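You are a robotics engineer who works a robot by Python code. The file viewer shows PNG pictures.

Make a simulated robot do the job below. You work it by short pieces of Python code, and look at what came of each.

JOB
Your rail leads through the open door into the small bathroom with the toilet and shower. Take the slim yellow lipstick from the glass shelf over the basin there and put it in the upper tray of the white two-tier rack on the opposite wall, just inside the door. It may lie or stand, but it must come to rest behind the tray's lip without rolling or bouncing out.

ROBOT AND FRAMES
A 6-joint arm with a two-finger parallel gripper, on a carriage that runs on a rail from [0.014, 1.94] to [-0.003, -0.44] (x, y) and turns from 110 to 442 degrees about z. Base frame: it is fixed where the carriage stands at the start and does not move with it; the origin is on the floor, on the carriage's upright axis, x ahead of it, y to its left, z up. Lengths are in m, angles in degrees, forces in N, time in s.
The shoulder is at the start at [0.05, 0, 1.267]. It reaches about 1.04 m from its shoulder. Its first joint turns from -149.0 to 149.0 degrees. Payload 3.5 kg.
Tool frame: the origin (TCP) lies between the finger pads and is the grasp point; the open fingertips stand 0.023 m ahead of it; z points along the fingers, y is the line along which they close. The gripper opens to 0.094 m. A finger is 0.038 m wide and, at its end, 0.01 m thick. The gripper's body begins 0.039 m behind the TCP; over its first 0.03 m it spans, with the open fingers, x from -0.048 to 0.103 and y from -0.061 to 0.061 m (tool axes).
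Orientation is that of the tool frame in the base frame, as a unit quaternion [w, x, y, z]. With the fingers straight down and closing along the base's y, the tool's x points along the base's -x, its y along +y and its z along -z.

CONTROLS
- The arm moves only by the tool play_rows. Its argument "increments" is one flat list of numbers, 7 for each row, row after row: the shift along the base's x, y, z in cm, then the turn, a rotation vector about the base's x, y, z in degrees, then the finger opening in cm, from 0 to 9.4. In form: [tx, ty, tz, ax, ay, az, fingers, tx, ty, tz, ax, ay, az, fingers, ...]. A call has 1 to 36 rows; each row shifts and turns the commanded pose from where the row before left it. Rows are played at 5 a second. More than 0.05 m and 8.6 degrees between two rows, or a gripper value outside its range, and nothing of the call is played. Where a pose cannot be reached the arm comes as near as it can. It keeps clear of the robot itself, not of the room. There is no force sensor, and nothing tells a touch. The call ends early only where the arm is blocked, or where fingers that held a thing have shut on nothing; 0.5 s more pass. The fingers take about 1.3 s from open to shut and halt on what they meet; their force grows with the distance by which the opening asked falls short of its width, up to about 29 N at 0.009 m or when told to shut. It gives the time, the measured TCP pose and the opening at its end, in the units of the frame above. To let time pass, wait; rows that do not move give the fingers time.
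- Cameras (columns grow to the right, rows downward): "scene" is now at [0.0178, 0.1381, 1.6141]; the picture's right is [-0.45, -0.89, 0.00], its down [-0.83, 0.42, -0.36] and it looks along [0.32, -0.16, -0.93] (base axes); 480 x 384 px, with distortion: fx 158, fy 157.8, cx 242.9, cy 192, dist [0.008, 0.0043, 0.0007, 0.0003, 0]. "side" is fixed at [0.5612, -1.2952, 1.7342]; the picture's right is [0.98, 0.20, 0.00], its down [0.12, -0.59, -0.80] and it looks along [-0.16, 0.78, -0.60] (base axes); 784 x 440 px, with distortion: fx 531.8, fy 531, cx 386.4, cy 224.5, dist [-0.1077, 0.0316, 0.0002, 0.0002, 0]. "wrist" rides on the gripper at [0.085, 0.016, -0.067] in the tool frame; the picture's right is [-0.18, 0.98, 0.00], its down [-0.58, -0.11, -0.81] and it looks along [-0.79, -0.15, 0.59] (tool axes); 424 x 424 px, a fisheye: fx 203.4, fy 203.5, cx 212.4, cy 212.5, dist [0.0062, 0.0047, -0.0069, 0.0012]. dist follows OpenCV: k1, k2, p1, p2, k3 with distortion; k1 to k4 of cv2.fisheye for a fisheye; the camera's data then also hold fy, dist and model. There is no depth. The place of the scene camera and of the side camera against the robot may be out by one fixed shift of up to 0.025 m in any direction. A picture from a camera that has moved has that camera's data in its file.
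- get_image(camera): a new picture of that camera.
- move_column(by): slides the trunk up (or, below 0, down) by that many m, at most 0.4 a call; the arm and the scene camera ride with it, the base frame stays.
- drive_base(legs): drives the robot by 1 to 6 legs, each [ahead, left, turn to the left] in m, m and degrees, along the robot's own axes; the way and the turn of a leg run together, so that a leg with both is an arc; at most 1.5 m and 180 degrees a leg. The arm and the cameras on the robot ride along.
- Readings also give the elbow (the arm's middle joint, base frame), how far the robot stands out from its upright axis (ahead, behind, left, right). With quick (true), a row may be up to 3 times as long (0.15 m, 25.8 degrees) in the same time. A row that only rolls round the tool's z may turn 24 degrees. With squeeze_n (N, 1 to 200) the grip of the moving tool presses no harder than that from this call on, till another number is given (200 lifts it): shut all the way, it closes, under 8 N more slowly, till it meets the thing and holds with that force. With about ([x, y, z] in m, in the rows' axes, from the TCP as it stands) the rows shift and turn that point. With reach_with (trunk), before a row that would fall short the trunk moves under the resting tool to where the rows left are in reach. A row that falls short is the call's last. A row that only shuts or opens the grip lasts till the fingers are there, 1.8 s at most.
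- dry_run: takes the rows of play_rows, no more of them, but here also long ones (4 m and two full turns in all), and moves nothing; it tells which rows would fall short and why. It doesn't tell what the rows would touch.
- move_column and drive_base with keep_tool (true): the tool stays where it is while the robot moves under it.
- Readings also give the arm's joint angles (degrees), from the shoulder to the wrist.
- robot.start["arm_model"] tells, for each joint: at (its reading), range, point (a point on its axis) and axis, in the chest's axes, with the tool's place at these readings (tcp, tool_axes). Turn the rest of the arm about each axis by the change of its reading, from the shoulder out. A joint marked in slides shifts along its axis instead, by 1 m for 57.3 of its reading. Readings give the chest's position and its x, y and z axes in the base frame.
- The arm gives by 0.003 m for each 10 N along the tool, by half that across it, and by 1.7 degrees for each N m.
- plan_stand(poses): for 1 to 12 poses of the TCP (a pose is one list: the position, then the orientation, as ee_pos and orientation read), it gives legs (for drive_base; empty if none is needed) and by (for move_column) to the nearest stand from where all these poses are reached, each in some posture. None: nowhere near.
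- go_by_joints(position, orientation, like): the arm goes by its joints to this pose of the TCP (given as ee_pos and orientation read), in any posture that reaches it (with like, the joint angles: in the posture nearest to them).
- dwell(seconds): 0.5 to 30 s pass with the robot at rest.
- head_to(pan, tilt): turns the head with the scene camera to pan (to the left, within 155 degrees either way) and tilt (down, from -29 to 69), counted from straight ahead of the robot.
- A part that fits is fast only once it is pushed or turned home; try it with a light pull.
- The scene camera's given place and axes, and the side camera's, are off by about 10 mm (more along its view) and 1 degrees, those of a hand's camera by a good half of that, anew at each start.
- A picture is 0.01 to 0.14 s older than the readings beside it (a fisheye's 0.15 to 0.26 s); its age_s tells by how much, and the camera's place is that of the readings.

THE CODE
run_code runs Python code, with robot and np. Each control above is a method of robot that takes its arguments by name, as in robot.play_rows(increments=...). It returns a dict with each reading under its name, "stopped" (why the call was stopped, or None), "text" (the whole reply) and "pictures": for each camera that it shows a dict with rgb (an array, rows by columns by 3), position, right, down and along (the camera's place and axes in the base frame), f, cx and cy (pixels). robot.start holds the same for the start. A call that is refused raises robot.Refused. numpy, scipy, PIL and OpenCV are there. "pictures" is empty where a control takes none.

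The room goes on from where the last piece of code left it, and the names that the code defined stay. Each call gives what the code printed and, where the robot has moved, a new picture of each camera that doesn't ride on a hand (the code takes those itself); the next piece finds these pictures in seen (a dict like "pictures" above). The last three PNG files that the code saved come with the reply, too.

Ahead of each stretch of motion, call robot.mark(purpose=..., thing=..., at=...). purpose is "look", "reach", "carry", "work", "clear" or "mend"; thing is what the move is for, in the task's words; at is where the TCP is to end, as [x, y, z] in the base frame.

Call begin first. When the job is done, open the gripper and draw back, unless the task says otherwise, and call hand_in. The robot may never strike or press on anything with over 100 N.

Request:
begin()

```text
The code runs in /workdir/runs/start0.
clock: 0.0
ee_pos: [0.6008, -0.161, 1.0941]
orientation: [0.0, 0.0, 1.0, -0.001]
width: 0.094
joint angles: [16.2, 0.0, 4.9, 5.0, 0.0, -90.0, -16.2]
elbow: [0.5039, -0.1325, 1.2657]
trunk travel left (down, up): [-0.792, 0.178]
robot x, y, heading: [0.0011, -0.0005, 0.1]
stands out: [0.649, 0.218, 2.151, 0.651]
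chest position: [-0.0007, 0.0005, 1.2663]
chest axes: [[1.0, 0.0, 0.0], [0.0, 1.0, 0.0], [0.0, 0.0, 1.0]]
head pan, tilt: [-26.9, 68.8]
at 0 s; pictures: scene, side
```

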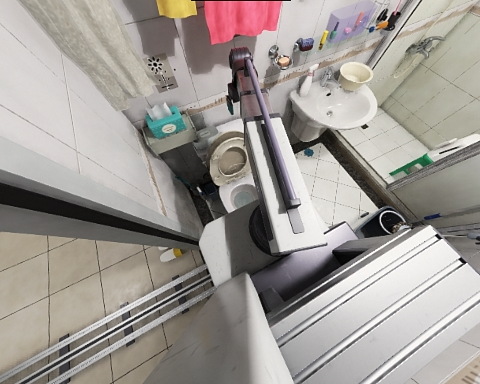

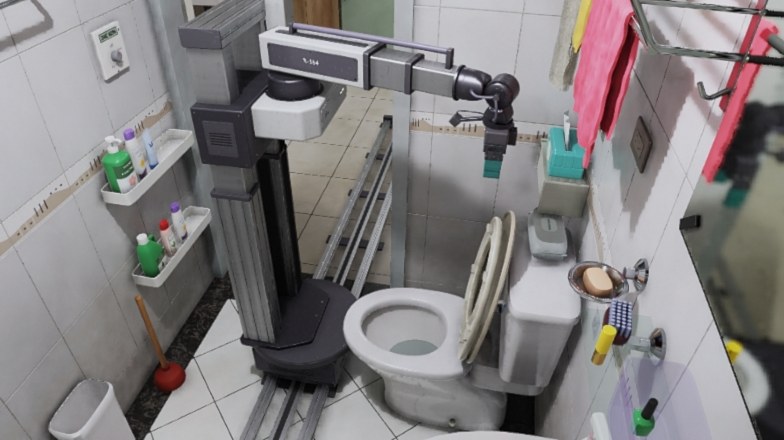

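```python
import json
from PIL import Image
s=robot.start
for k,v in s.items():
    if k not in('pictures',): print(k, v)
for c,p in s['pictures'].items():
    print(c,{k:v for k,v in p.items() if k!='rgb'})
def save(rgb,name,sc=2,box=None):
    im=Image.fromarray(rgb)
    if box: im=im.crop(box)
    im=im.resize((int(im.width*sc),int(im.height*sc)),Image.LANCZOS); im.save(name)
save(s['pictures']['scene']['rgb'],'a.png',3)
save(s['pictures']['side']['rgb'],'b.png',2)
w=robot.get_image(camera='wrist')
print(w.keys()); print(w['text'])
save(w['pictures']['wrist']['rgb'],'c.png',2)
```

```text
stopped None
text clock: 0.0
ee_pos: [0.6008, -0.161, 1.0941]
orientation: [0.0, 0.0, 1.0, -0.001]
width: 0.094
joint angles: [16.2, 0.0, 4.9, 5.0, 0.0, -90.0, -16.2]
elbow: [0.5039, -0.1325, 1.2657]
trunk travel left (down, up): [-0.792, 0.178]
robot x, y, heading: [0.0011, -0.0005, 0.1]
stands out: [0.649, 0.218, 2.151, 0.651]
chest position: [-0.0007, 0.0005, 1.2663]
chest axes: [[1.0, 0.0, 0.0], [0.0, 1.0, 0.0], [0.0, 0.0, 1.0]]
head pan, tilt: [-26.9, 68.8]
clock 0.0
ee_pos [0.6008, -0.161, 1.0941]
orientation [0.0, 0.0, 1.0, -0.001]
width 0.094
joint angles [16.2, 0.0, 4.9, 5.0, 0.0, -90.0, -16.2]
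elbow [0.5039, -0.1325, 1.2657]
trunk travel left (down, up) [-0.792, 0.178]
robot x, y, heading [0.0011, -0.0005, 0.1]
stands out [0.649, 0.218, 2.151, 0.651]
chest position [-0.0007, 0.0005, 1.2663]
chest axes [[1.0, 0.0, 0.0], [0.0, 1.0, 0.0], [0.0, 0.0, 1.0]]
head pan, tilt [-26.9, 68.8]
arm_model {'at': [16.24, 0.0, 4.95, 5.03, 0.0, -90.0, -16.24], 'range': [[-147.0, 147.0], [0.0, 0.0], [0.0, 14.0], [0.0, 14.0], [-164.0, 164.0], [-115.0, 115.0], [-172.0, 172.0]], 'point': [[0.05, 0.0, -0.11], [0.05, 0.0, 0.0], [0.4017, -0.1025, 0.0], [0.5053, -0.1326, 0.0], [0.5053, -0.1326, 0.0], [0.6013, -0.1606, 0.0], [0.6013, -0.1606, -0.065]], 'axis': [[0.0, 0.0, -1.0], [0.0, 0.0, 0.0], [0.9601, -0.2797, 0.0], [0.9601, -0.2797, 0.0], [0.9601, -0.2797, 0.0], [-0.2797, -0.9601, 0.0001], [0.0, -0.0001, -1.0]], 'slides': [False, False, True, True, False, False, False], 'tcp': [0.6013, -0.1606, -0.172], 'tool_axes': [[-1.0, 0.0, 0.0], [0.0, 1.0, -0.0001], [0.0, -0.0001, -1.0]]}
scene {'position': array([0.0178, 0.1381, 1.6141]), 'right': array([-0.4526, -0.8917,  0.    ]), 'down': array([-0.8311,  0.4218, -0.3624]), 'along': array([ 0.3231, -0.164 , -0.932 ]), 'f': 158.0, 'cx': 242.9, 'cy': 192.0, 'fy': 157.8, 'dist': array([0.008 , 0.0043, 0.0007, 0.0003, 0.    ]), 'model': 'radial', 'age_s': 0.051}
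wrist {'position': array([ 0.5179, -0.1456,  1.1615]), 'right': array([ 1.830e-01,  9.831e-01, -6.000e-04]), 'down': array([ 0.5824, -0.108 ,  0.8057]), 'along': array([ 0.792 , -0.1479, -0.5923]), 'f': 203.4, 'cx': 212.4, 'cy': 212.5, 'fy': 203.5, 'dist': array([ 0.0062,  0.0047, -0.0069,  0.0012]), 'model': 'fisheye', 'age_s': 0.226}
side {'position': array([ 0.5612, -1.2952,  1.7342]), 'right': array([0.9793, 0.2026, 0.    ]), 'down': array([ 0.1224, -0.5918, -0.7968]), 'along': array([-0.1614,  0.7802, -0.6043]), 'f': 531.8, 'cx': 386.4, 'cy': 224.5, 'fy': 531.0, 'dist': array([-0.1077,  0.0316,  0.0002,  0.0002,  0.    ]), 'model': 'radial', 'age_s': 0.02}
dict_keys(['stopped', 'text', 'taken', 'pictures'])
taken
at 0 s; pictures: a.png, b.png, c.png
```

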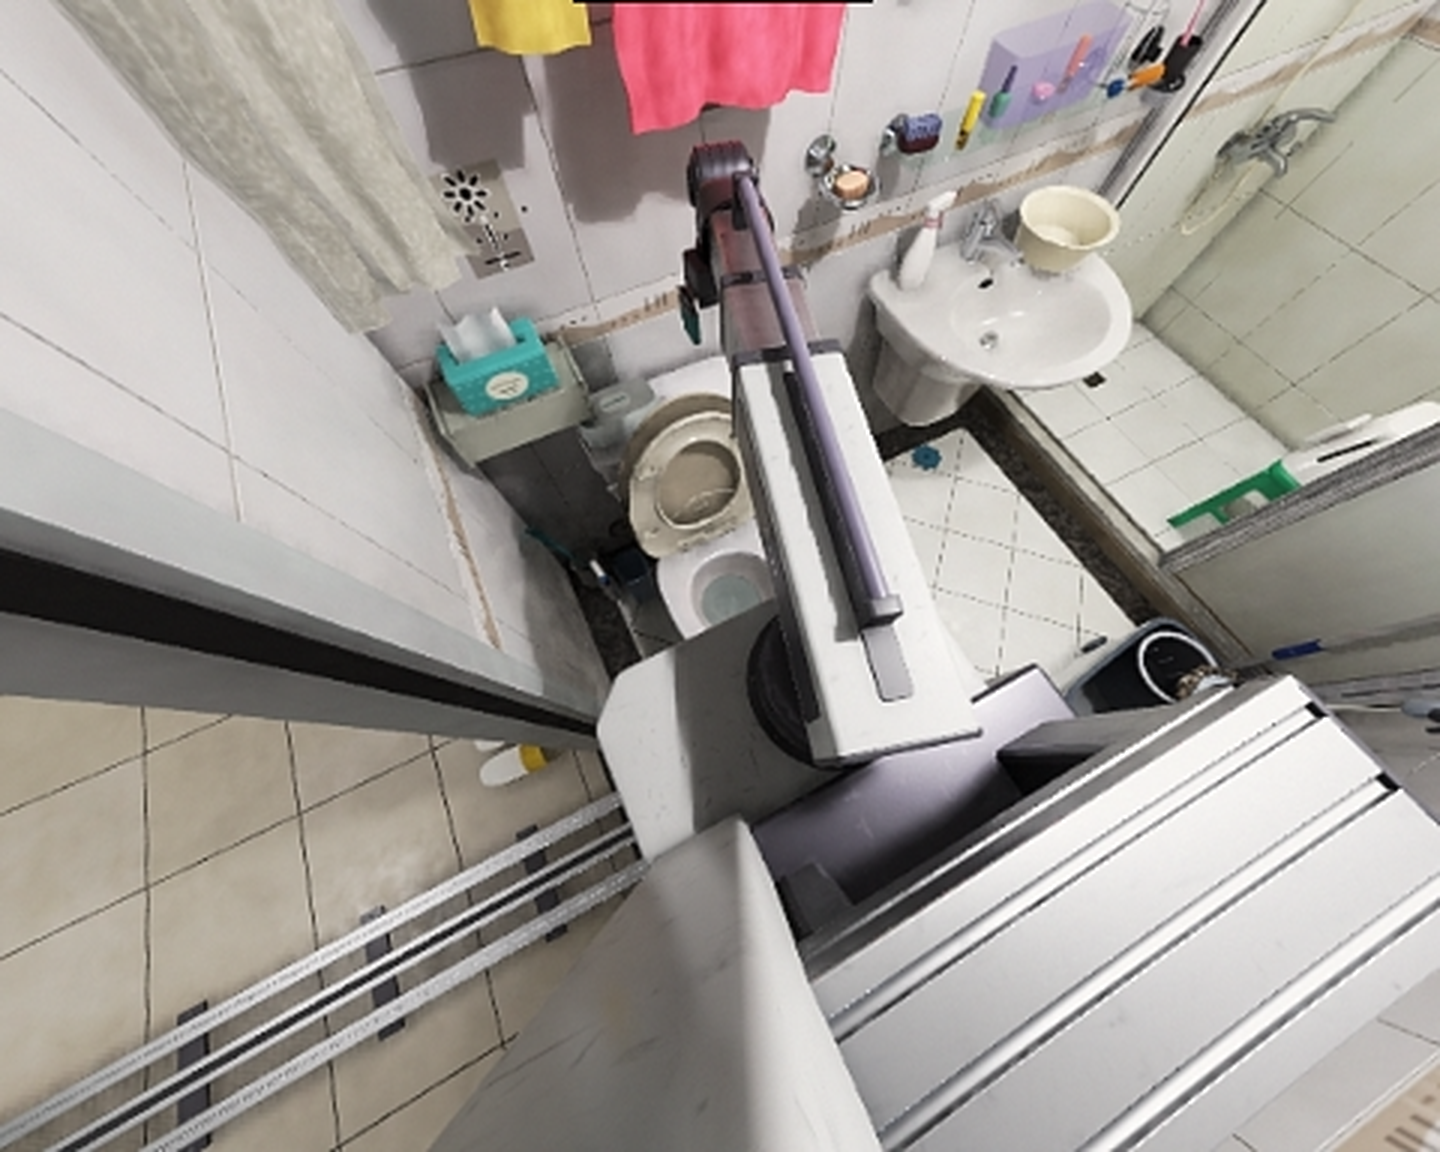

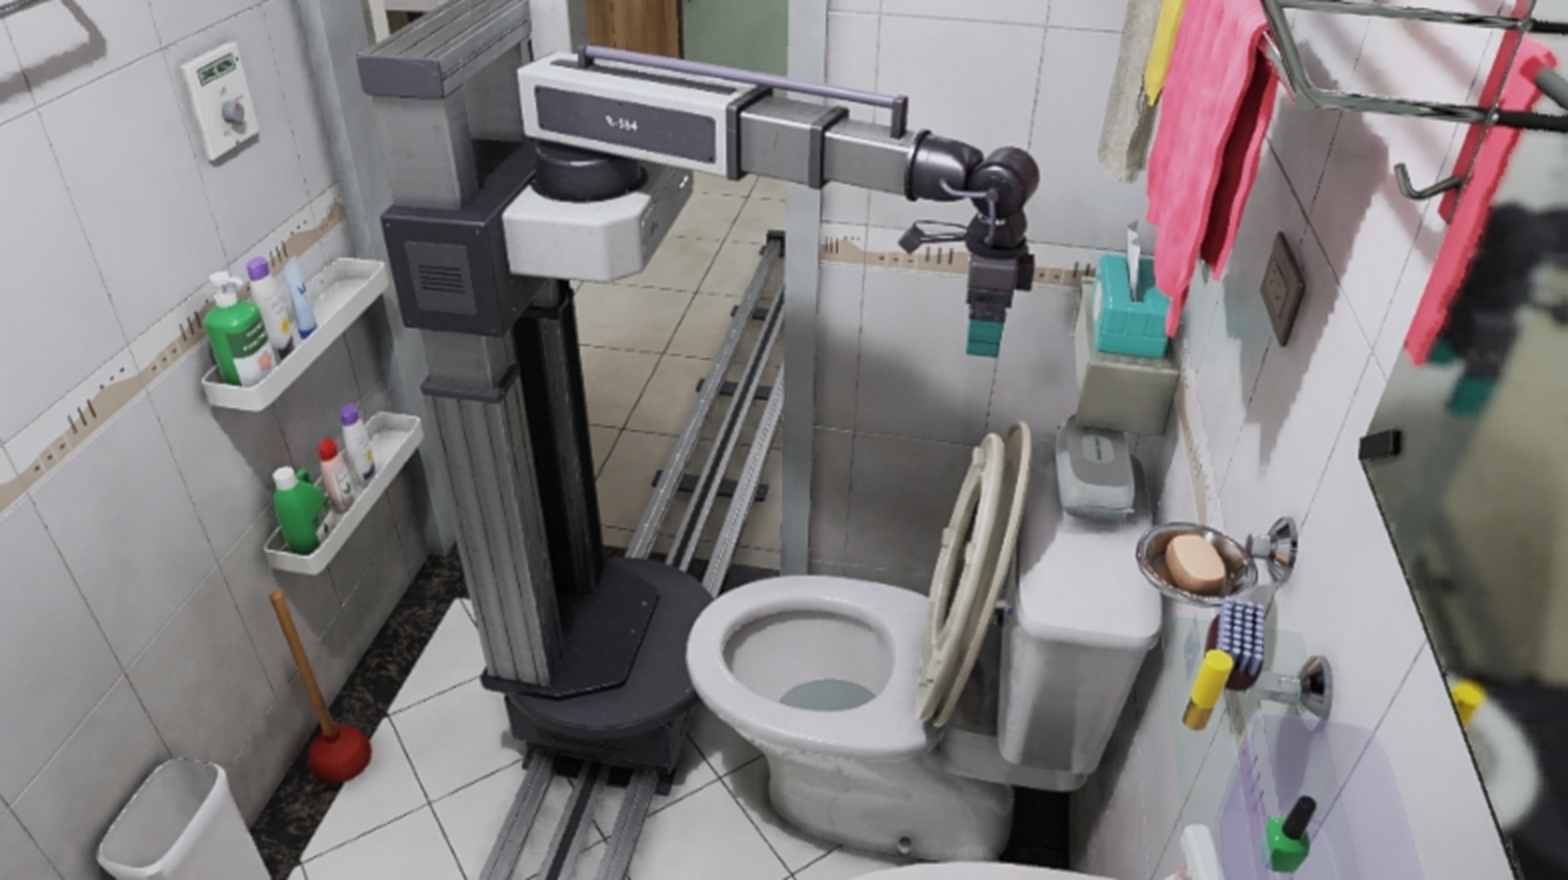

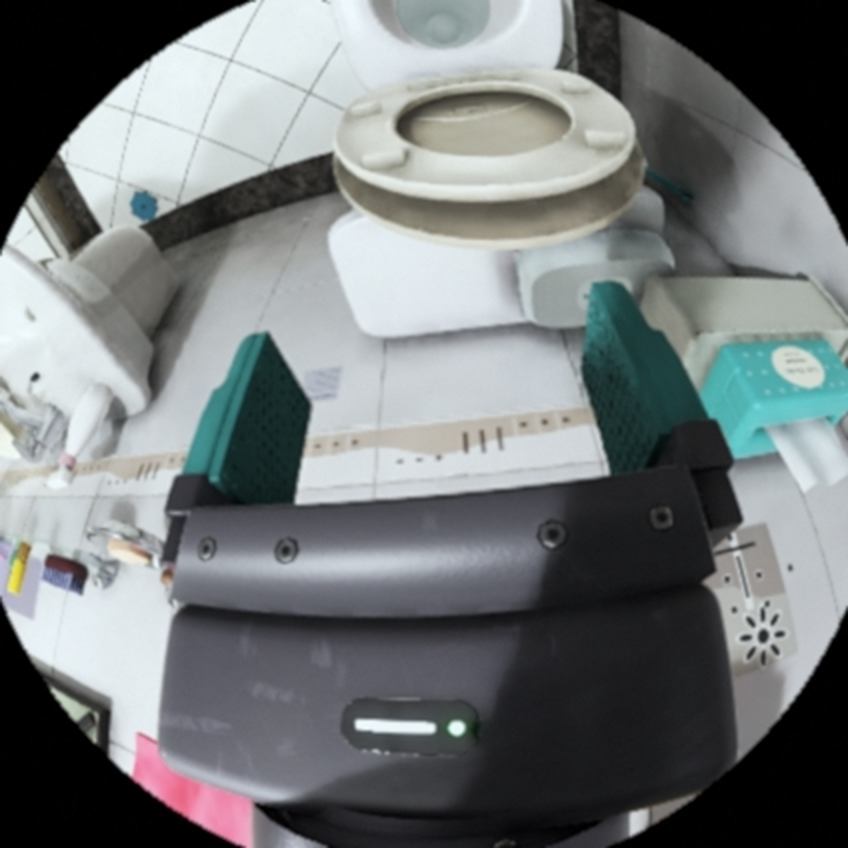

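```python
import cv2
from scipy.spatial.transform import Rotation as Rot
from PIL import ImageDraw
def Kof(p): return np.array([[p['f'],0,p['cx']],[0,p.get('fy',p['f']),p['cy']],[0,0,1.]])
def Rof(p): return np.array([p['right'],p['down'],p['along']]).T
def ray(p,uv):
    pts=np.array(uv,float).reshape(1,1,2)
    if p['model']=='fisheye':
        x=(uv[0]-p['cx'])/p['f']; y=(uv[1]-p['cy'])/p['fy']; td=np.hypot(x,y); t=td; k=p['dist']
        for _ in range(30): t=td/(1+k[0]*t**2+k[1]*t**4+k[2]*t**6+k[3]*t**8)
        d=np.array([x/td*np.sin(t),y/td*np.sin(t),np.cos(t)])
    else:
        n=cv2.undistortPointsIter(pts,Kof(p),np.array(p['dist']),None,None,(3,100,1e-10)).ravel(); d=np.array([n[0],n[1],1])
    d=Rof(p)@d; return np.array(p['position']),d/np.linalg.norm(d)
def proj(p,X):
    c=Rof(p).T@(np.array(X,float)-p['position'])
    if p['model']=='fisheye':
        r=np.hypot(c[0],c[1]); t=np.arctan2(r,c[2]); k=p['dist']; td=t*(1+k[0]*t**2+k[1]*t**4+k[2]*t**6+k[3]*t**8)
        return np.array([p['cx']+p['f']*td*c[0]/r,p['cy']+p['fy']*td*c[1]/r])
    return cv2.projectPoints(c.reshape(1,1,3),np.zeros(3),np.zeros(3),Kof(p),np.array(p['dist']))[0].ravel()
def tri(obs):
    A=np.zeros((3,3));b=np.zeros(3);rs=[ray(p,uv) for p,uv in obs]
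    for o,d in rs:
        M=np.eye(3)-np.outer(d,d);A+=M;b+=M@o
    X=np.linalg.solve(A,b)
    return X,[round(float(np.linalg.norm(np.cross(X-o,d))),4) for o,d in rs]
def hit(p,uv,ax,val):
    o,d=ray(p,uv); return o+d*(val-o[ax])/d[ax]
def crop(rgb,name,box,sc=8,step=10,marks=[]):
    im=Image.fromarray(rgb).crop(box); im=im.resize((im.width*sc,im.height*sc),Image.BICUBIC)
    d=ImageDraw.Draw(im)
    for x in range((box[0]//step+1)*step,box[2],step):
        X=(x-box[0]+.5)*sc; d.line([X,0,X,8],fill='red'); d.text((X+2,8),str(x),fill='red')
        for y in range((box[1]//step+1)*step,box[3],step):
            Y=(y-box[1]+.5)*sc; d.ellipse([X-1,Y-1,X+1,Y+1],fill='red')
    for y in range((box[1]//step+1)*step,box[3],step):
        Y=(y-box[1]+.5)*sc; d.line([0,Y,8,Y],fill='red'); d.text((10,Y-4),str(y),fill='red')
    for m in marks:
        X=(m[0]-box[0]+.5)*sc;Y=(m[1]-box[1]+.5)*sc; d.line([X-6,Y,X+6,Y],fill='blue'); d.line([X,Y-6,X,Y+6],fill='blue')
    im.save(name)
P0=s['pictures']
crop(P0['scene']['rgb'],'a.png',(260,0,410,110),8)
crop(P0['side']['rgb'],'b.png',(550,240,740,440),6)
crop(P0['side']['rgb'],'c.png',(80,100,230,300),6)
```

```text
at 0 s; pictures: a.png, b.png, c.png
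```

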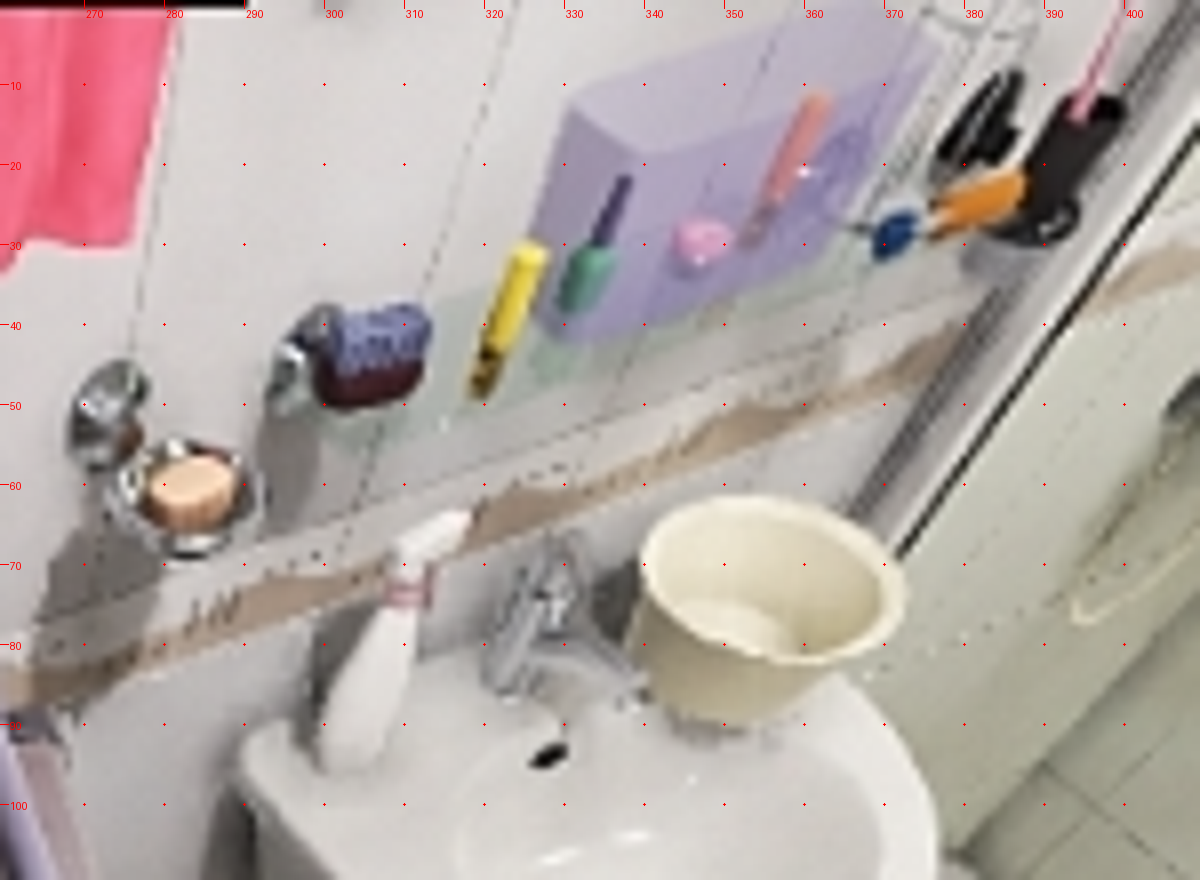

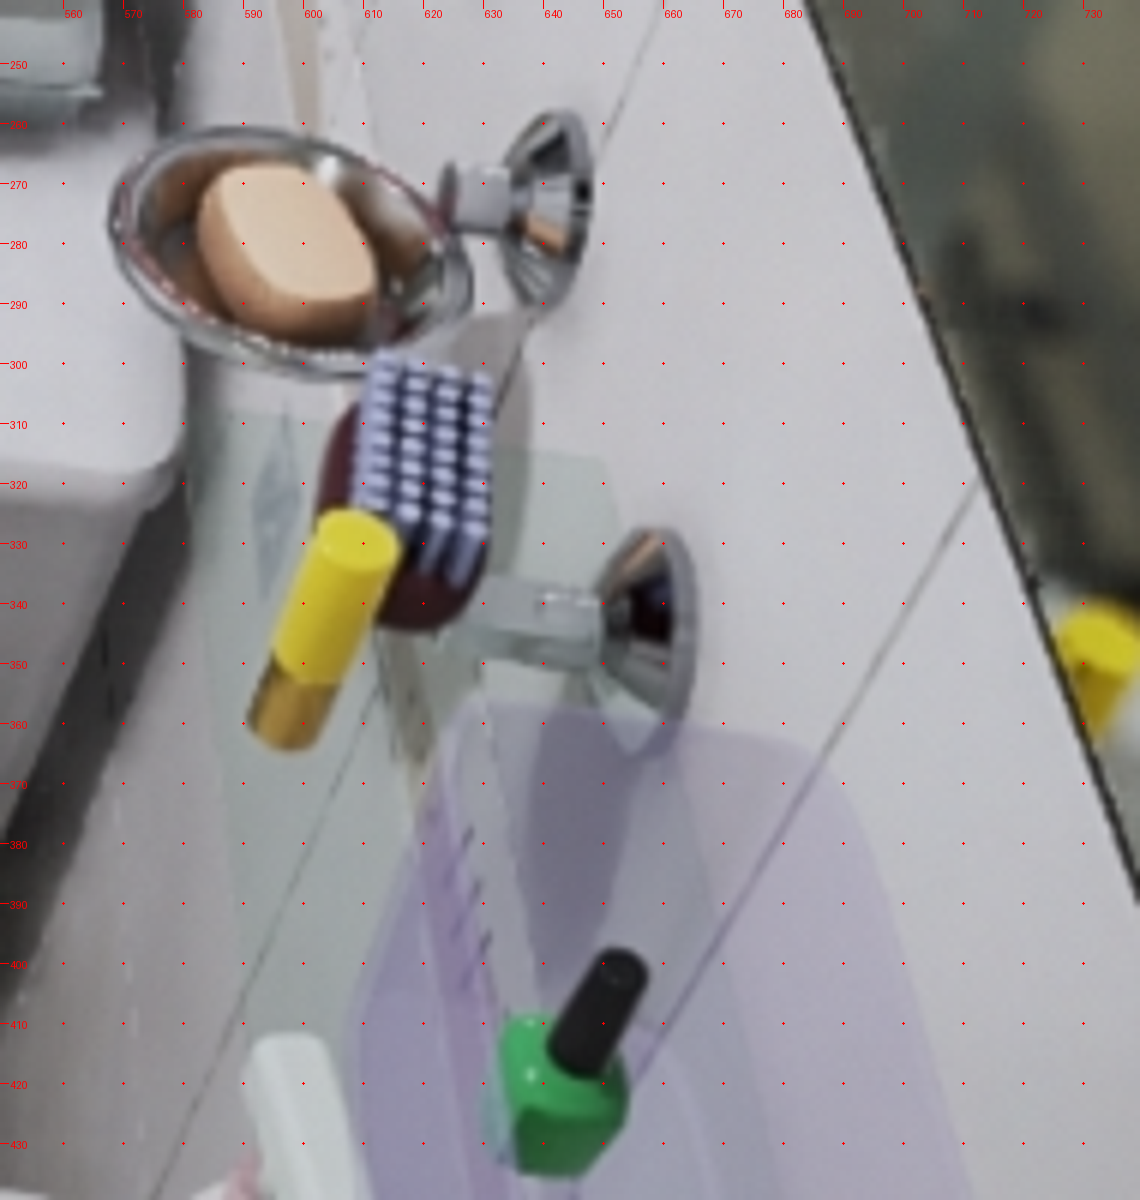

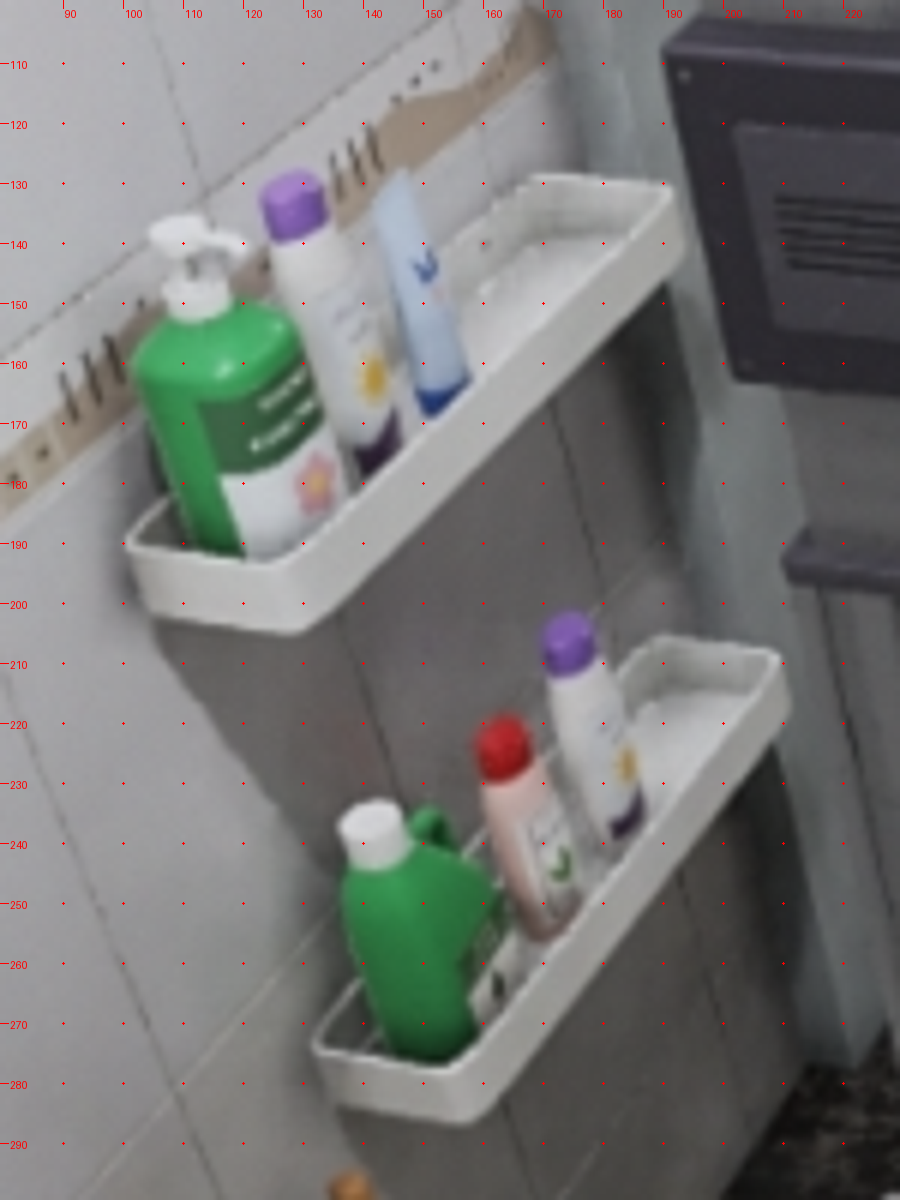

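```python
sc,sd,wr=P0['scene'],P0['side'],P0['wrist']
crop(wr['rgb'],'a.png',(0,240,90,320),12)
print('top',tri([(sc,(325.8,31.3)),(sd,(609,329.3))]))
print('bottom',tri([(sc,(319.6,48)),(sd,(596.8,360))]))
print('polish top',tri([(sc,(337.6,22)),(sd,(652.7,401))]))
print('soap',tri([(sc,(283.5,59.5)),(sd,(598,278))]))
print('soap mount',tri([(sc,(273,51)),(sd,(642,274))]))
print('brush top',tri([(sc,(307,40.5)),(sd,(620,313))]))
print('tcp in side',proj(sd,s['ee_pos']),proj(sd,np.array(s['ee_pos'])+[0,-.047,-.023]))
crop(sd['rgb'],'b.png',(440,60,540,190),8,marks=[proj(sd,np.array(s['ee_pos'])+[a,b,-.023]) for a in(-.019,.019) for b in (-.057,.047)])
crop(sd['rgb'],'c.png',(540,0,784,260),4,step=20)
```

```text
top (array([ 0.77722178, -0.72246182,  1.14729271]), [0.0007, 0.0007])
bottom (array([ 0.77685505, -0.72357396,  1.07787612]), [0.0001, 0.0001])
polish top (array([ 0.82323513, -0.83685988,  1.14233697]), [0.0004, 0.0004])
soap (array([ 0.80402461, -0.51095286,  1.06365992]), [0.0007, 0.0007])
soap mount (array([ 0.8862596 , -0.49123892,  1.06994143]), [0.0, 0.0])
brush top (array([ 0.81260604, -0.64840762,  1.11237537]), [0.0004, 0.0004])
tcp in side [498.56644652 159.31346911] [496.6765396  177.66617082]
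at 0 s; pictures: a.png, b.png, c.png
```

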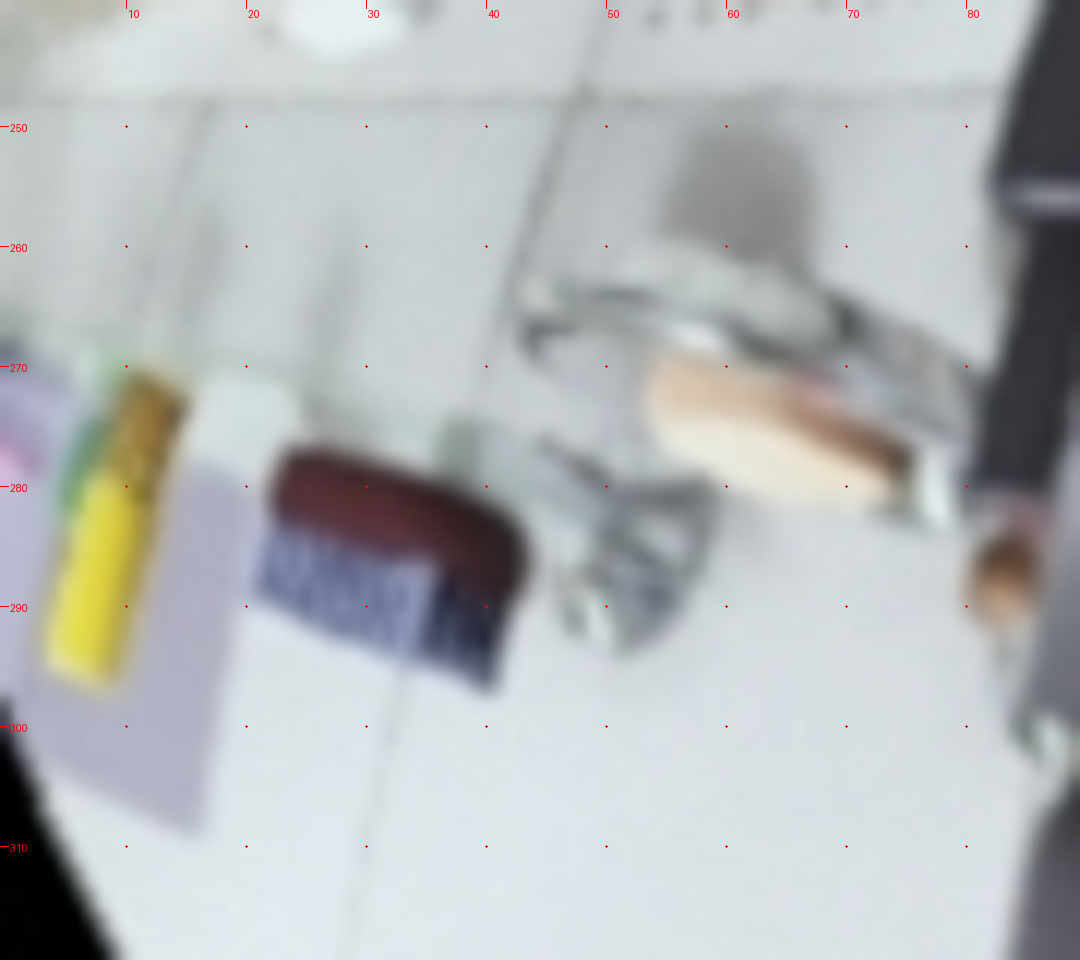

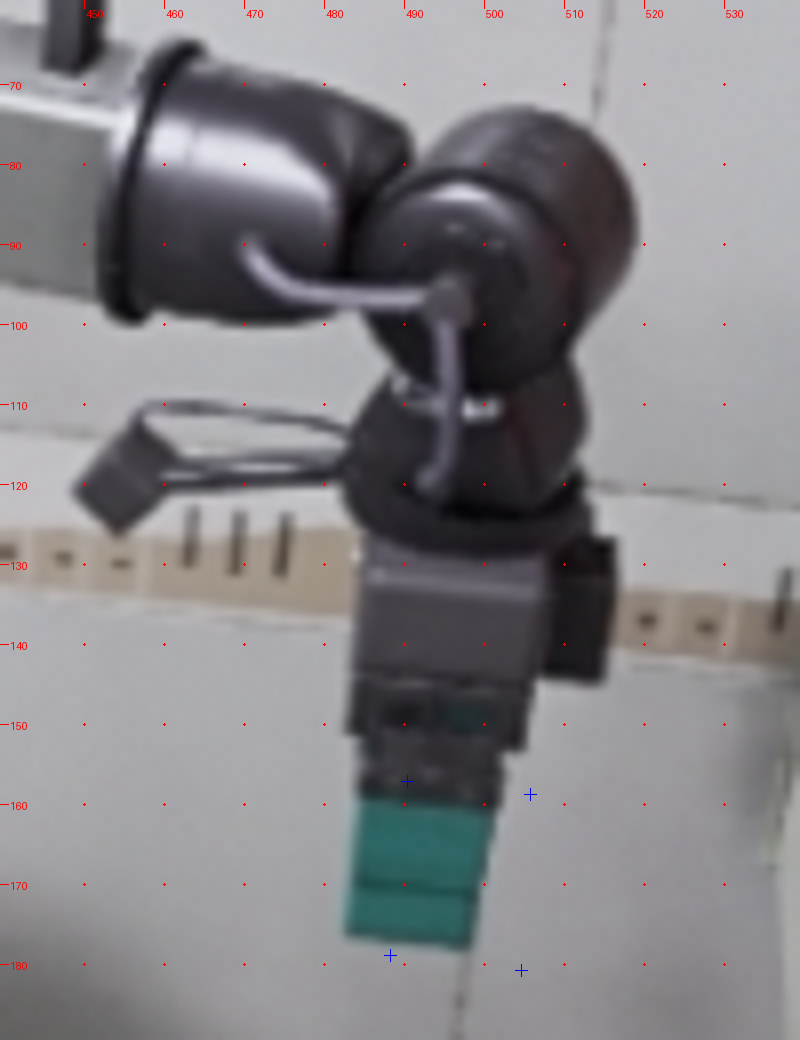

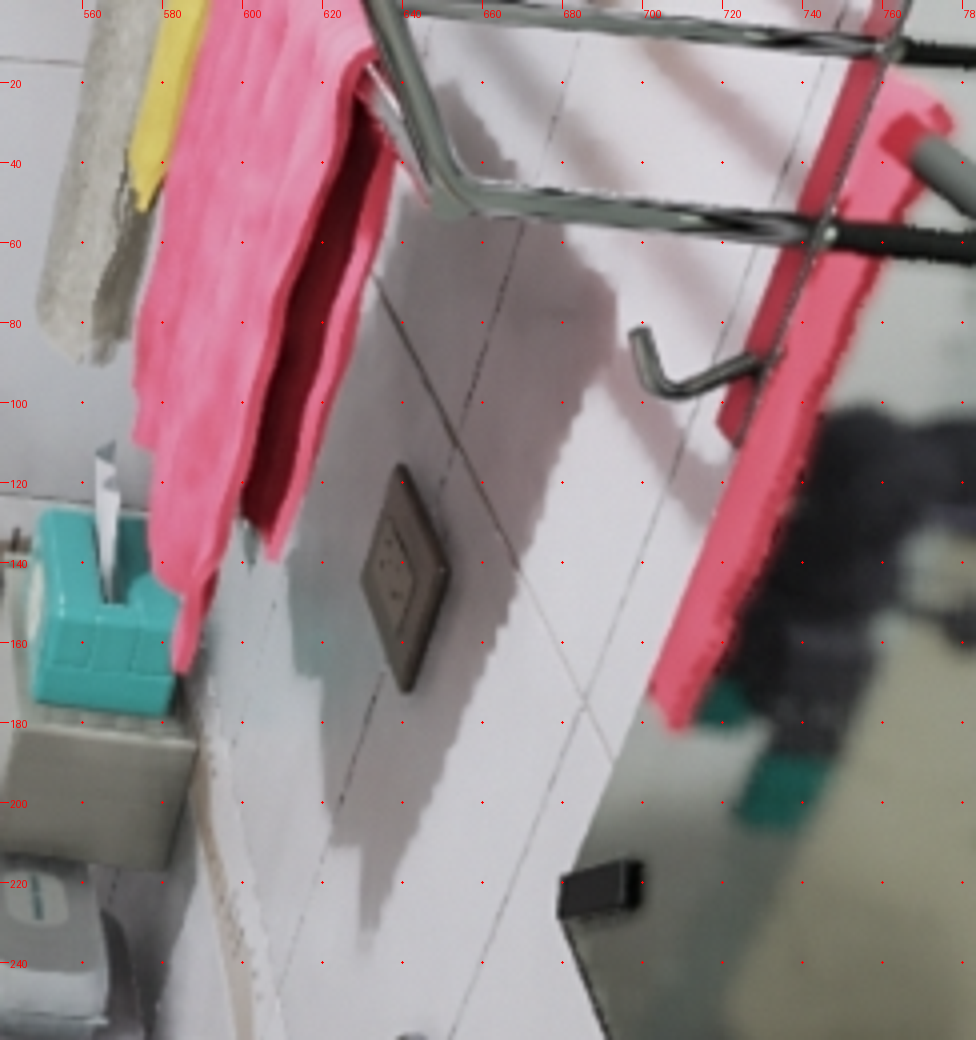

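```python
np.set_printoptions(precision=4,suppress=True)
print('top',tri([(sc,(325.8,31.3)),(sd,(609,329.3)),(wr,(6.2,296.3))]))
print('bottom',tri([(sc,(319.6,48)),(sd,(596.8,360)),(wr,(12.5,271))]))
print('top wr+sd',tri([(sd,(609,329.3)),(wr,(6.2,296.3))]))
print('top wr+sc',tri([(sc,(325.8,31.3)),(wr,(6.2,296.3))]))
print('box bottom front',hit(sd,(607,410),2,1.076),hit(sc,(330,42),2,1.076))
print('box top front',tri([(sd,(626,358)),(sc,(339,19))]))
print('box top back',tri([(sd,(684,364)),(sc,(331,11)),(wr,(16,309))]))
print('shelf front edge',hit(sd,(581,308),2,1.076),hit(sd,(590,400),2,1.076),hit(sd,(650,316),2,1.076))
print('spray top',tri([(sd,(597,414)),(sc,(309.5,67))]))
print('towel corner',tri([(sd,(585,167)),(sc,(275.5,30))]))
crop(sd['rgb'],'a.png',(40,220,300,440),5,step=20)
crop(sd['rgb'],'b.png',(140,0,440,300),4,step=20)
for uv in [(215,278),(128,412),(227,278),(392,287),(404,287)]: print(uv,hit(sd,uv,2,0))
```

```text
top (array([ 0.7768, -0.7228,  1.152 ]), [0.0048, 0.0025, 0.0063])
bottom (array([ 0.7762, -0.7244,  1.0818]), [0.0038, 0.0019, 0.0046])
top wr+sd (array([ 0.7776, -0.7277,  1.1563]), [0.0031, 0.0031])
top wr+sc (array([ 0.7684, -0.7089,  1.156 ]), [0.0038, 0.0038])
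box bottom front [ 0.7839 -0.8125  1.076 ] [ 0.7965 -0.8106  1.076 ]
box top front (array([ 0.7864, -0.795 ,  1.173 ]), [0.0009, 0.0009])
box top back (array([ 0.8583, -0.7981,  1.1799]), [0.0012, 0.0025, 0.0024])
shelf front edge [ 0.7614 -0.6107  1.076 ] [ 0.7608 -0.7994  1.076 ] [ 0.8789 -0.6078  1.076 ]
spray top (array([ 0.808 , -0.737 ,  0.9612]), [0.0031, 0.0031])
towel corner (array([ 0.7538, -0.3917,  1.2279]), [0.0002, 0.0002])
(215, 278) [-0.6239  0.3585 -0.    ]
(128, 412) [-0.6204 -0.4035  0.    ]
(227, 278) [-0.5664  0.371   0.    ]
(392, 287) [0.2218 0.4747 0.    ]
(404, 287) [0.2768 0.486  0.    ]
at 0 s; pictures: a.png, b.png
```

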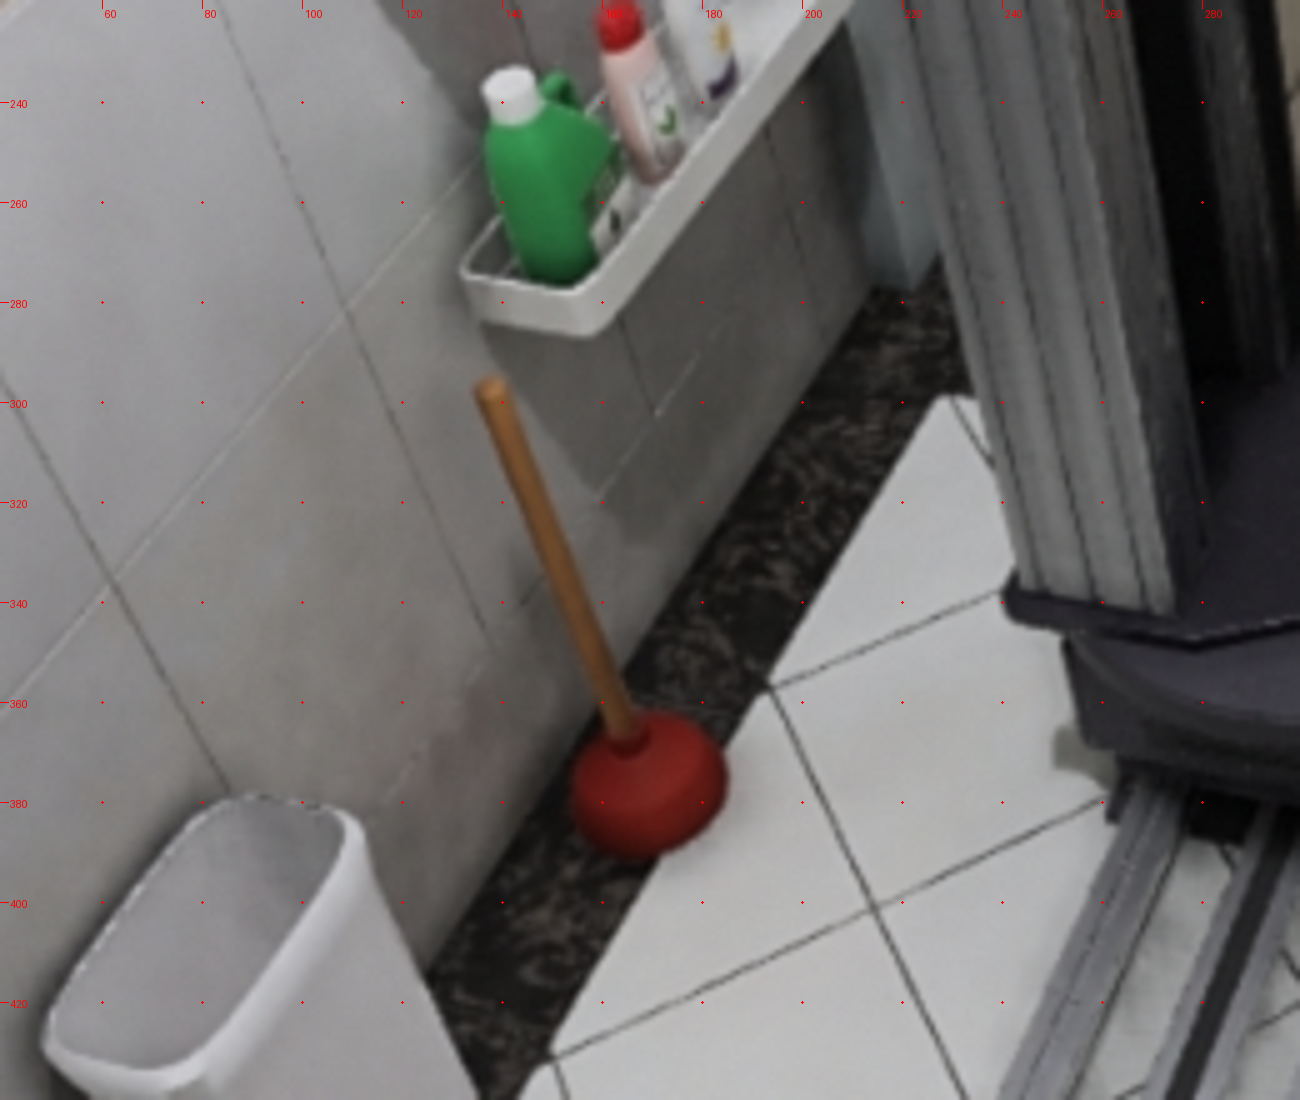

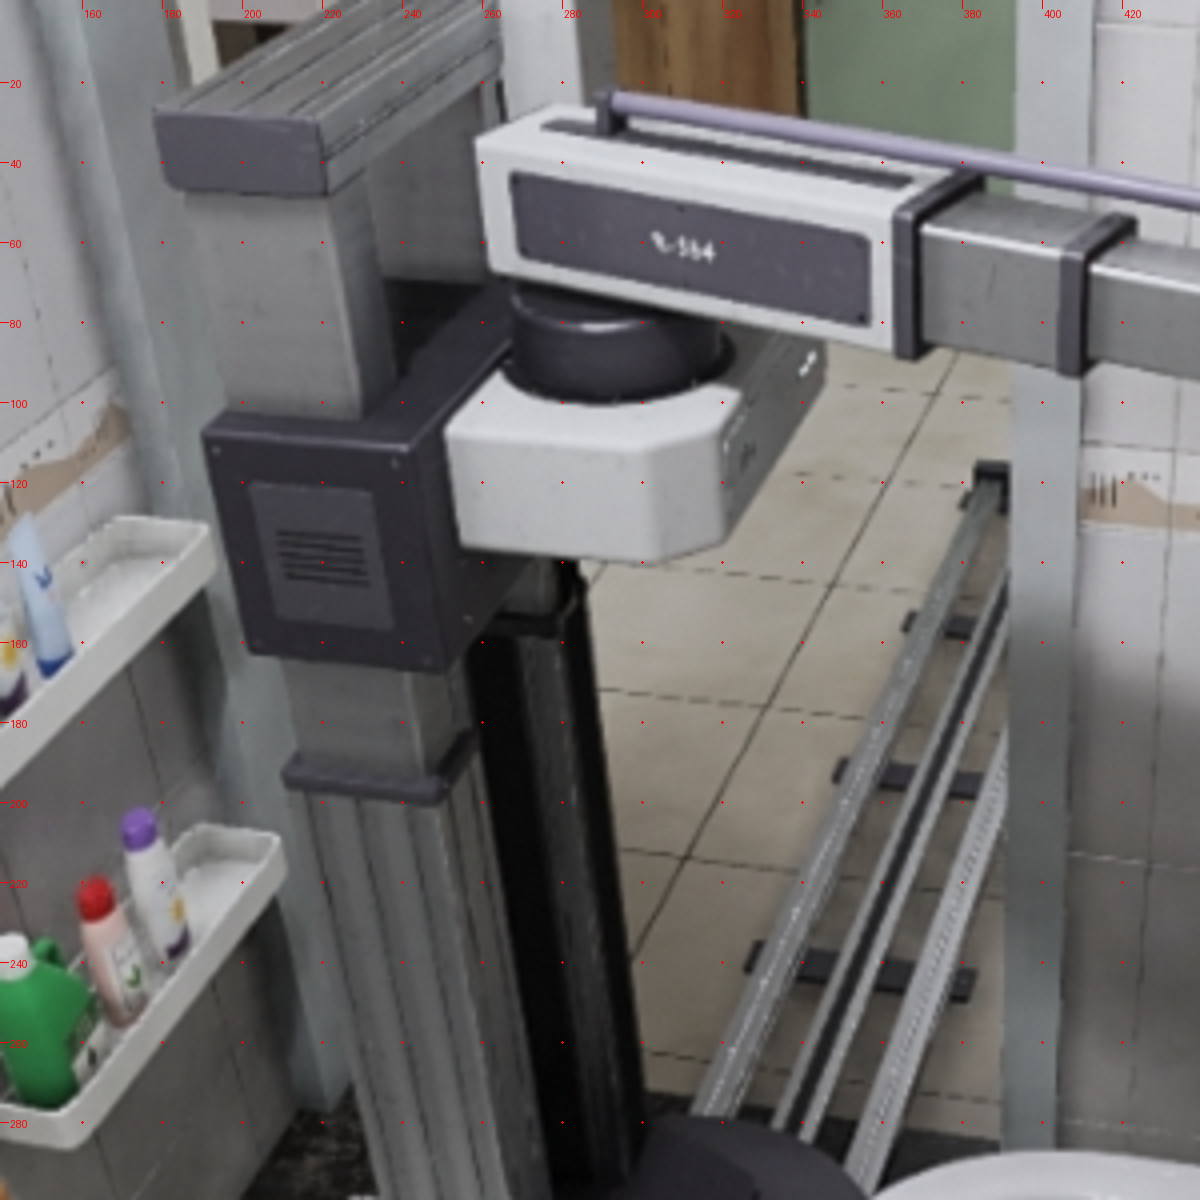

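```python
for uv in [(213,281),(126,413)]: print(hit(sd,uv,2,0))
for xw in(-0.60,-0.625):
    a=hit(sd,(100.5,189),0,xw);b=hit(sd,(167,129),0,xw);print(xw,'back rim',a,b,'back bottom',hit(sd,(104,202),0,xw))
    z=(a[2]+b[2])/2
    print('front rim',hit(sd,(129,191),2,z),hit(sd,(192,132),2,z))
    print('tube',hit(sd,(154,166),0,xw+.05),hit(sd,(145,131),0,xw+.05))
    print('dial',hit(sd,(110,50),0,xw))
def Rtool(yaw,tilt):
    # tool z leans by tilt from straight down toward the direction yaw
    R0=np.diag([-1.,1,-1])
    return Rot.from_euler('z',yaw,degrees=True)*Rot.from_euler('y',-tilt,degrees=True)*Rot.from_matrix(R0)
def q(R): x=R.as_quat(); return [x[3],x[0],x[1],x[2]]
def Rq(o): return Rot.from_quat([o[1],o[2],o[3],o[0]])
print(Rtool(0,45).as_matrix())
for yaw in(0,-20):
    r=robot.plan_stand(poses=[[0.777,-0.722,1.135]+q(Rtool(yaw,45)),[0.70,-0.722,1.2]+q(Rtool(yaw,45))]);print(r['text'])
for yaw in(180,160):
    r=robot.plan_stand(poses=[[-0.56,0.14,0.85]+q(Rtool(yaw,45)),[-0.5,0.14,0.95]+q(Rtool(yaw,45))]);print(r['text'])
```

```text
[-0.6239  0.3369 -0.    ]
[-0.6255 -0.4093 -0.    ]
-0.6 back rim [-0.6    -0.1413  0.8398] [-0.6     0.2681  0.8436] back bottom [-0.6    -0.1467  0.7934]
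front rim [-0.4976 -0.1359  0.8417] [-0.4943  0.2658  0.8417]
tube [-0.55    0.0766  0.801 ] [-0.55    0.0822  0.9344]
dial [-0.6     0.0877  1.2088]
-0.625 back rim [-0.625  -0.1164  0.8205] [-0.625   0.3017  0.8244] back bottom [-0.625  -0.1219  0.7731]
front rim [-0.5204 -0.1109  0.8225] [-0.517   0.2994  0.8225]
tube [-0.575   0.1075  0.78  ] [-0.575   0.1132  0.9164]
dial [-0.625   0.1175  1.1975]
[[-0.7071  0.      0.7071]
 [ 0.      1.      0.    ]
 [-0.7071  0.     -0.7071]]
legs: None
by: None
legs: None
by: None
legs: None
by: None
legs: None
by: None
at 0 s; pictures: scene, side
```

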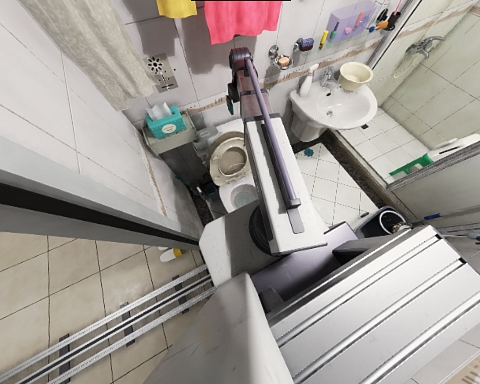

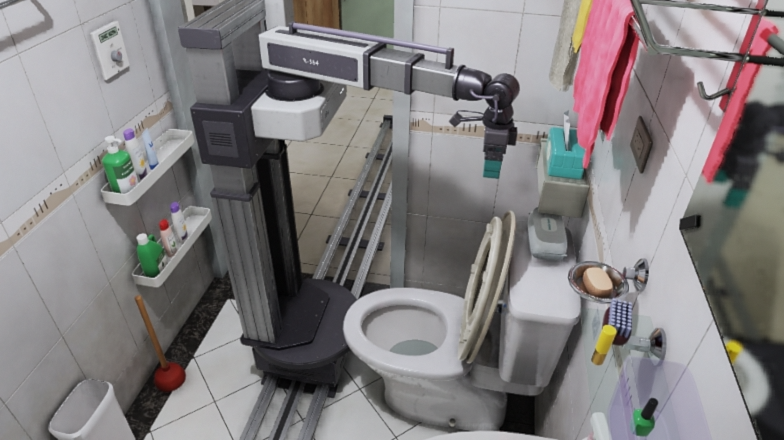

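```python
for yaw in(0,-20):
    r=robot.plan_stand(poses=[[0.777,-0.722,1.135]+q(Rtool(yaw,45))]);print(r['text'])
for yaw in(180,160):
    r=robot.plan_stand(poses=[[-0.56,0.2,0.85]+q(Rtool(yaw,45))]);print(r['text'])
print(robot.dry_run(increments=[0,0,-1,0,0,0,9.4]*15)['text'])
print(robot.dry_run(increments=[0,0,1,0,0,0,9.4]*15)['text'])
print(robot.dry_run(increments=[0,0,0,0,-5,0,9.4]*15)['text'])
print(robot.dry_run(increments=[-1.92,.56,0,0,0,0,9.4]*15)['text'])
```

```text
legs: None
by: None
legs: None
by: None
legs: None
by: None
legs: None
by: None
would fall short: row 1, 2, 3, 4, 5, 6, 7, 8, 9, 10, 11, 12, 13, 14, 15 (row 1: the arm can't take that pose from this posture; short by 0.01 m and 0.0 degrees; the last pose is in reach with the trunk moved by -0.15 m; with reach_with the robot looks for a place from which the rows are in reach)
would fall short: row 1, 2, 3, 4, 5, 6, 7, 8, 9, 10, 11, 12, 13, 14, 15 (row 1: the arm can't take that pose from this posture; short by 0.01 m and 0.0 degrees; the last pose is in reach with the trunk moved by 0.15 m; with reach_with the robot looks for a place from which the rows are in reach)
would fall short: row 8, 9, 10, 11, 12, 13, 14, 15 (row 8: the arm can't take that pose from this posture; short by 0.001 m and 4.0 degrees; no clear posture reaches the last pose from here; with reach_with the robot looks for a place from which the rows are in reach)
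would fall short: row 9, 10, 11, 12, 13, 14, 15 (row 9: joint 2, 3 at its end (1 is at the shoulder); short by 0.014 m and 0.0 degrees; no clear posture reaches the last pose from here; with reach_with the robot looks for a place from which the rows are in reach)
at 0 s; pictures: scene, side
```

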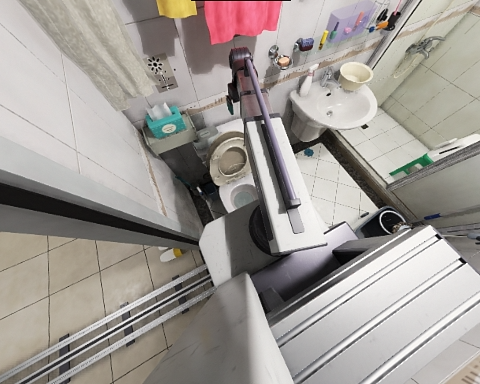

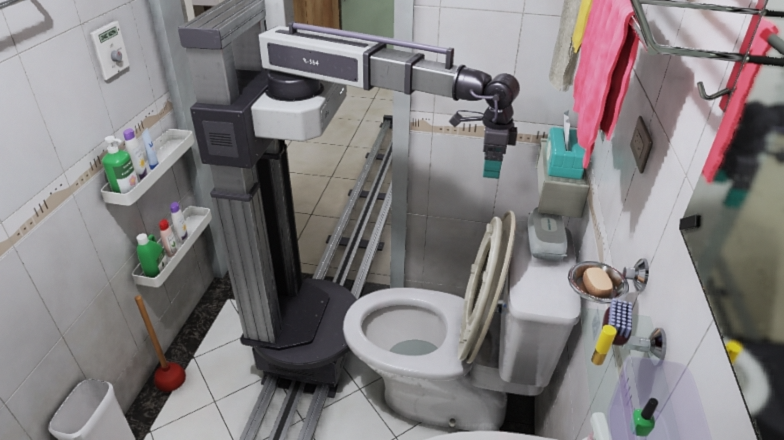

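```python
L=0.172
def ease(n): 
    t=np.linspace(0,1,n+1)[1:]; return t*t*(3-2*t)
def wrist_of(p,R): return np.array(p)-L*R.apply([0,0,1])
def rows_from(p0,R0,poses,ws):
    out=[];p=np.array(p0);R=R0
    for (p1,R1),w in zip(poses,ws):
        out+=list((p1-p)*100)+list((R1*R.inv()).as_rotvec(degrees=True))+[w]; p,R=p1,R1
    return [float(x) for x in out]
def planar(st,xy,R1,w0,w1,n):
    p0=np.array(st['ee_pos']);R0=Rq(st['orientation']);W0=wrist_of(p0,R0)
    W1=wrist_of([xy[0],xy[1],0],R1);W1[2]=W0[2]
    rv=(R1*R0.inv()).as_rotvec();poses=[];ws=[]
    for t in ease(n):
        R=Rot.from_rotvec(rv*t)*R0; poses.append((W0+(W1-W0)*t+L*R.apply([0,0,1]),R)); ws.append(w0+(w1-w0)*t)
    return rows_from(p0,R0,poses,ws),poses[-1][0]
rows,pe=planar(s,(0.70,-0.722+0.3),Rtool(0,40),9.4,5.0,14)
print(pe,np.abs(np.array(rows).reshape(-1,7)).max(0))
print(robot.dry_run(increments=rows)['text'])
print('bowl',hit(sd,(344,328),2,.4),hit(sd,(420,376),2,.4),hit(sd,(410,288),2,.4))
print('basin',hit(sc,(345,129),2,.82),hit(sc,(290,93),2,.82),hit(sc,(376,105),2,.82))
print('bucket',hit(sc,(385,210),2,.3),hit(sc,(356,232),2,.3))
print('door frame',hit(sd,(393,100),1,.337),hit(sd,(410,100),1,.337))
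```

```text
[ 0.7    -0.422   1.1343] [1.095  2.7773 0.5635 0.0117 4.2566 0.0043 9.3359]
every row is in reach
bowl [ 0.1824 -0.158   0.4   ] [ 0.4592 -0.2986  0.4   ] [0.3644 0.0744 0.4   ]
basin [ 0.3832 -0.7732  0.82  ] [ 0.8152 -0.6412  0.82  ] [ 0.4502 -1.0906  0.82  ]
bucket [-0.2163 -1.0919  0.3   ] [-0.2488 -0.7505  0.3   ]
door frame [0.2461 0.337  0.9974] [0.3037 0.337  1.0027]
at 0 s; pictures: scene, side
```

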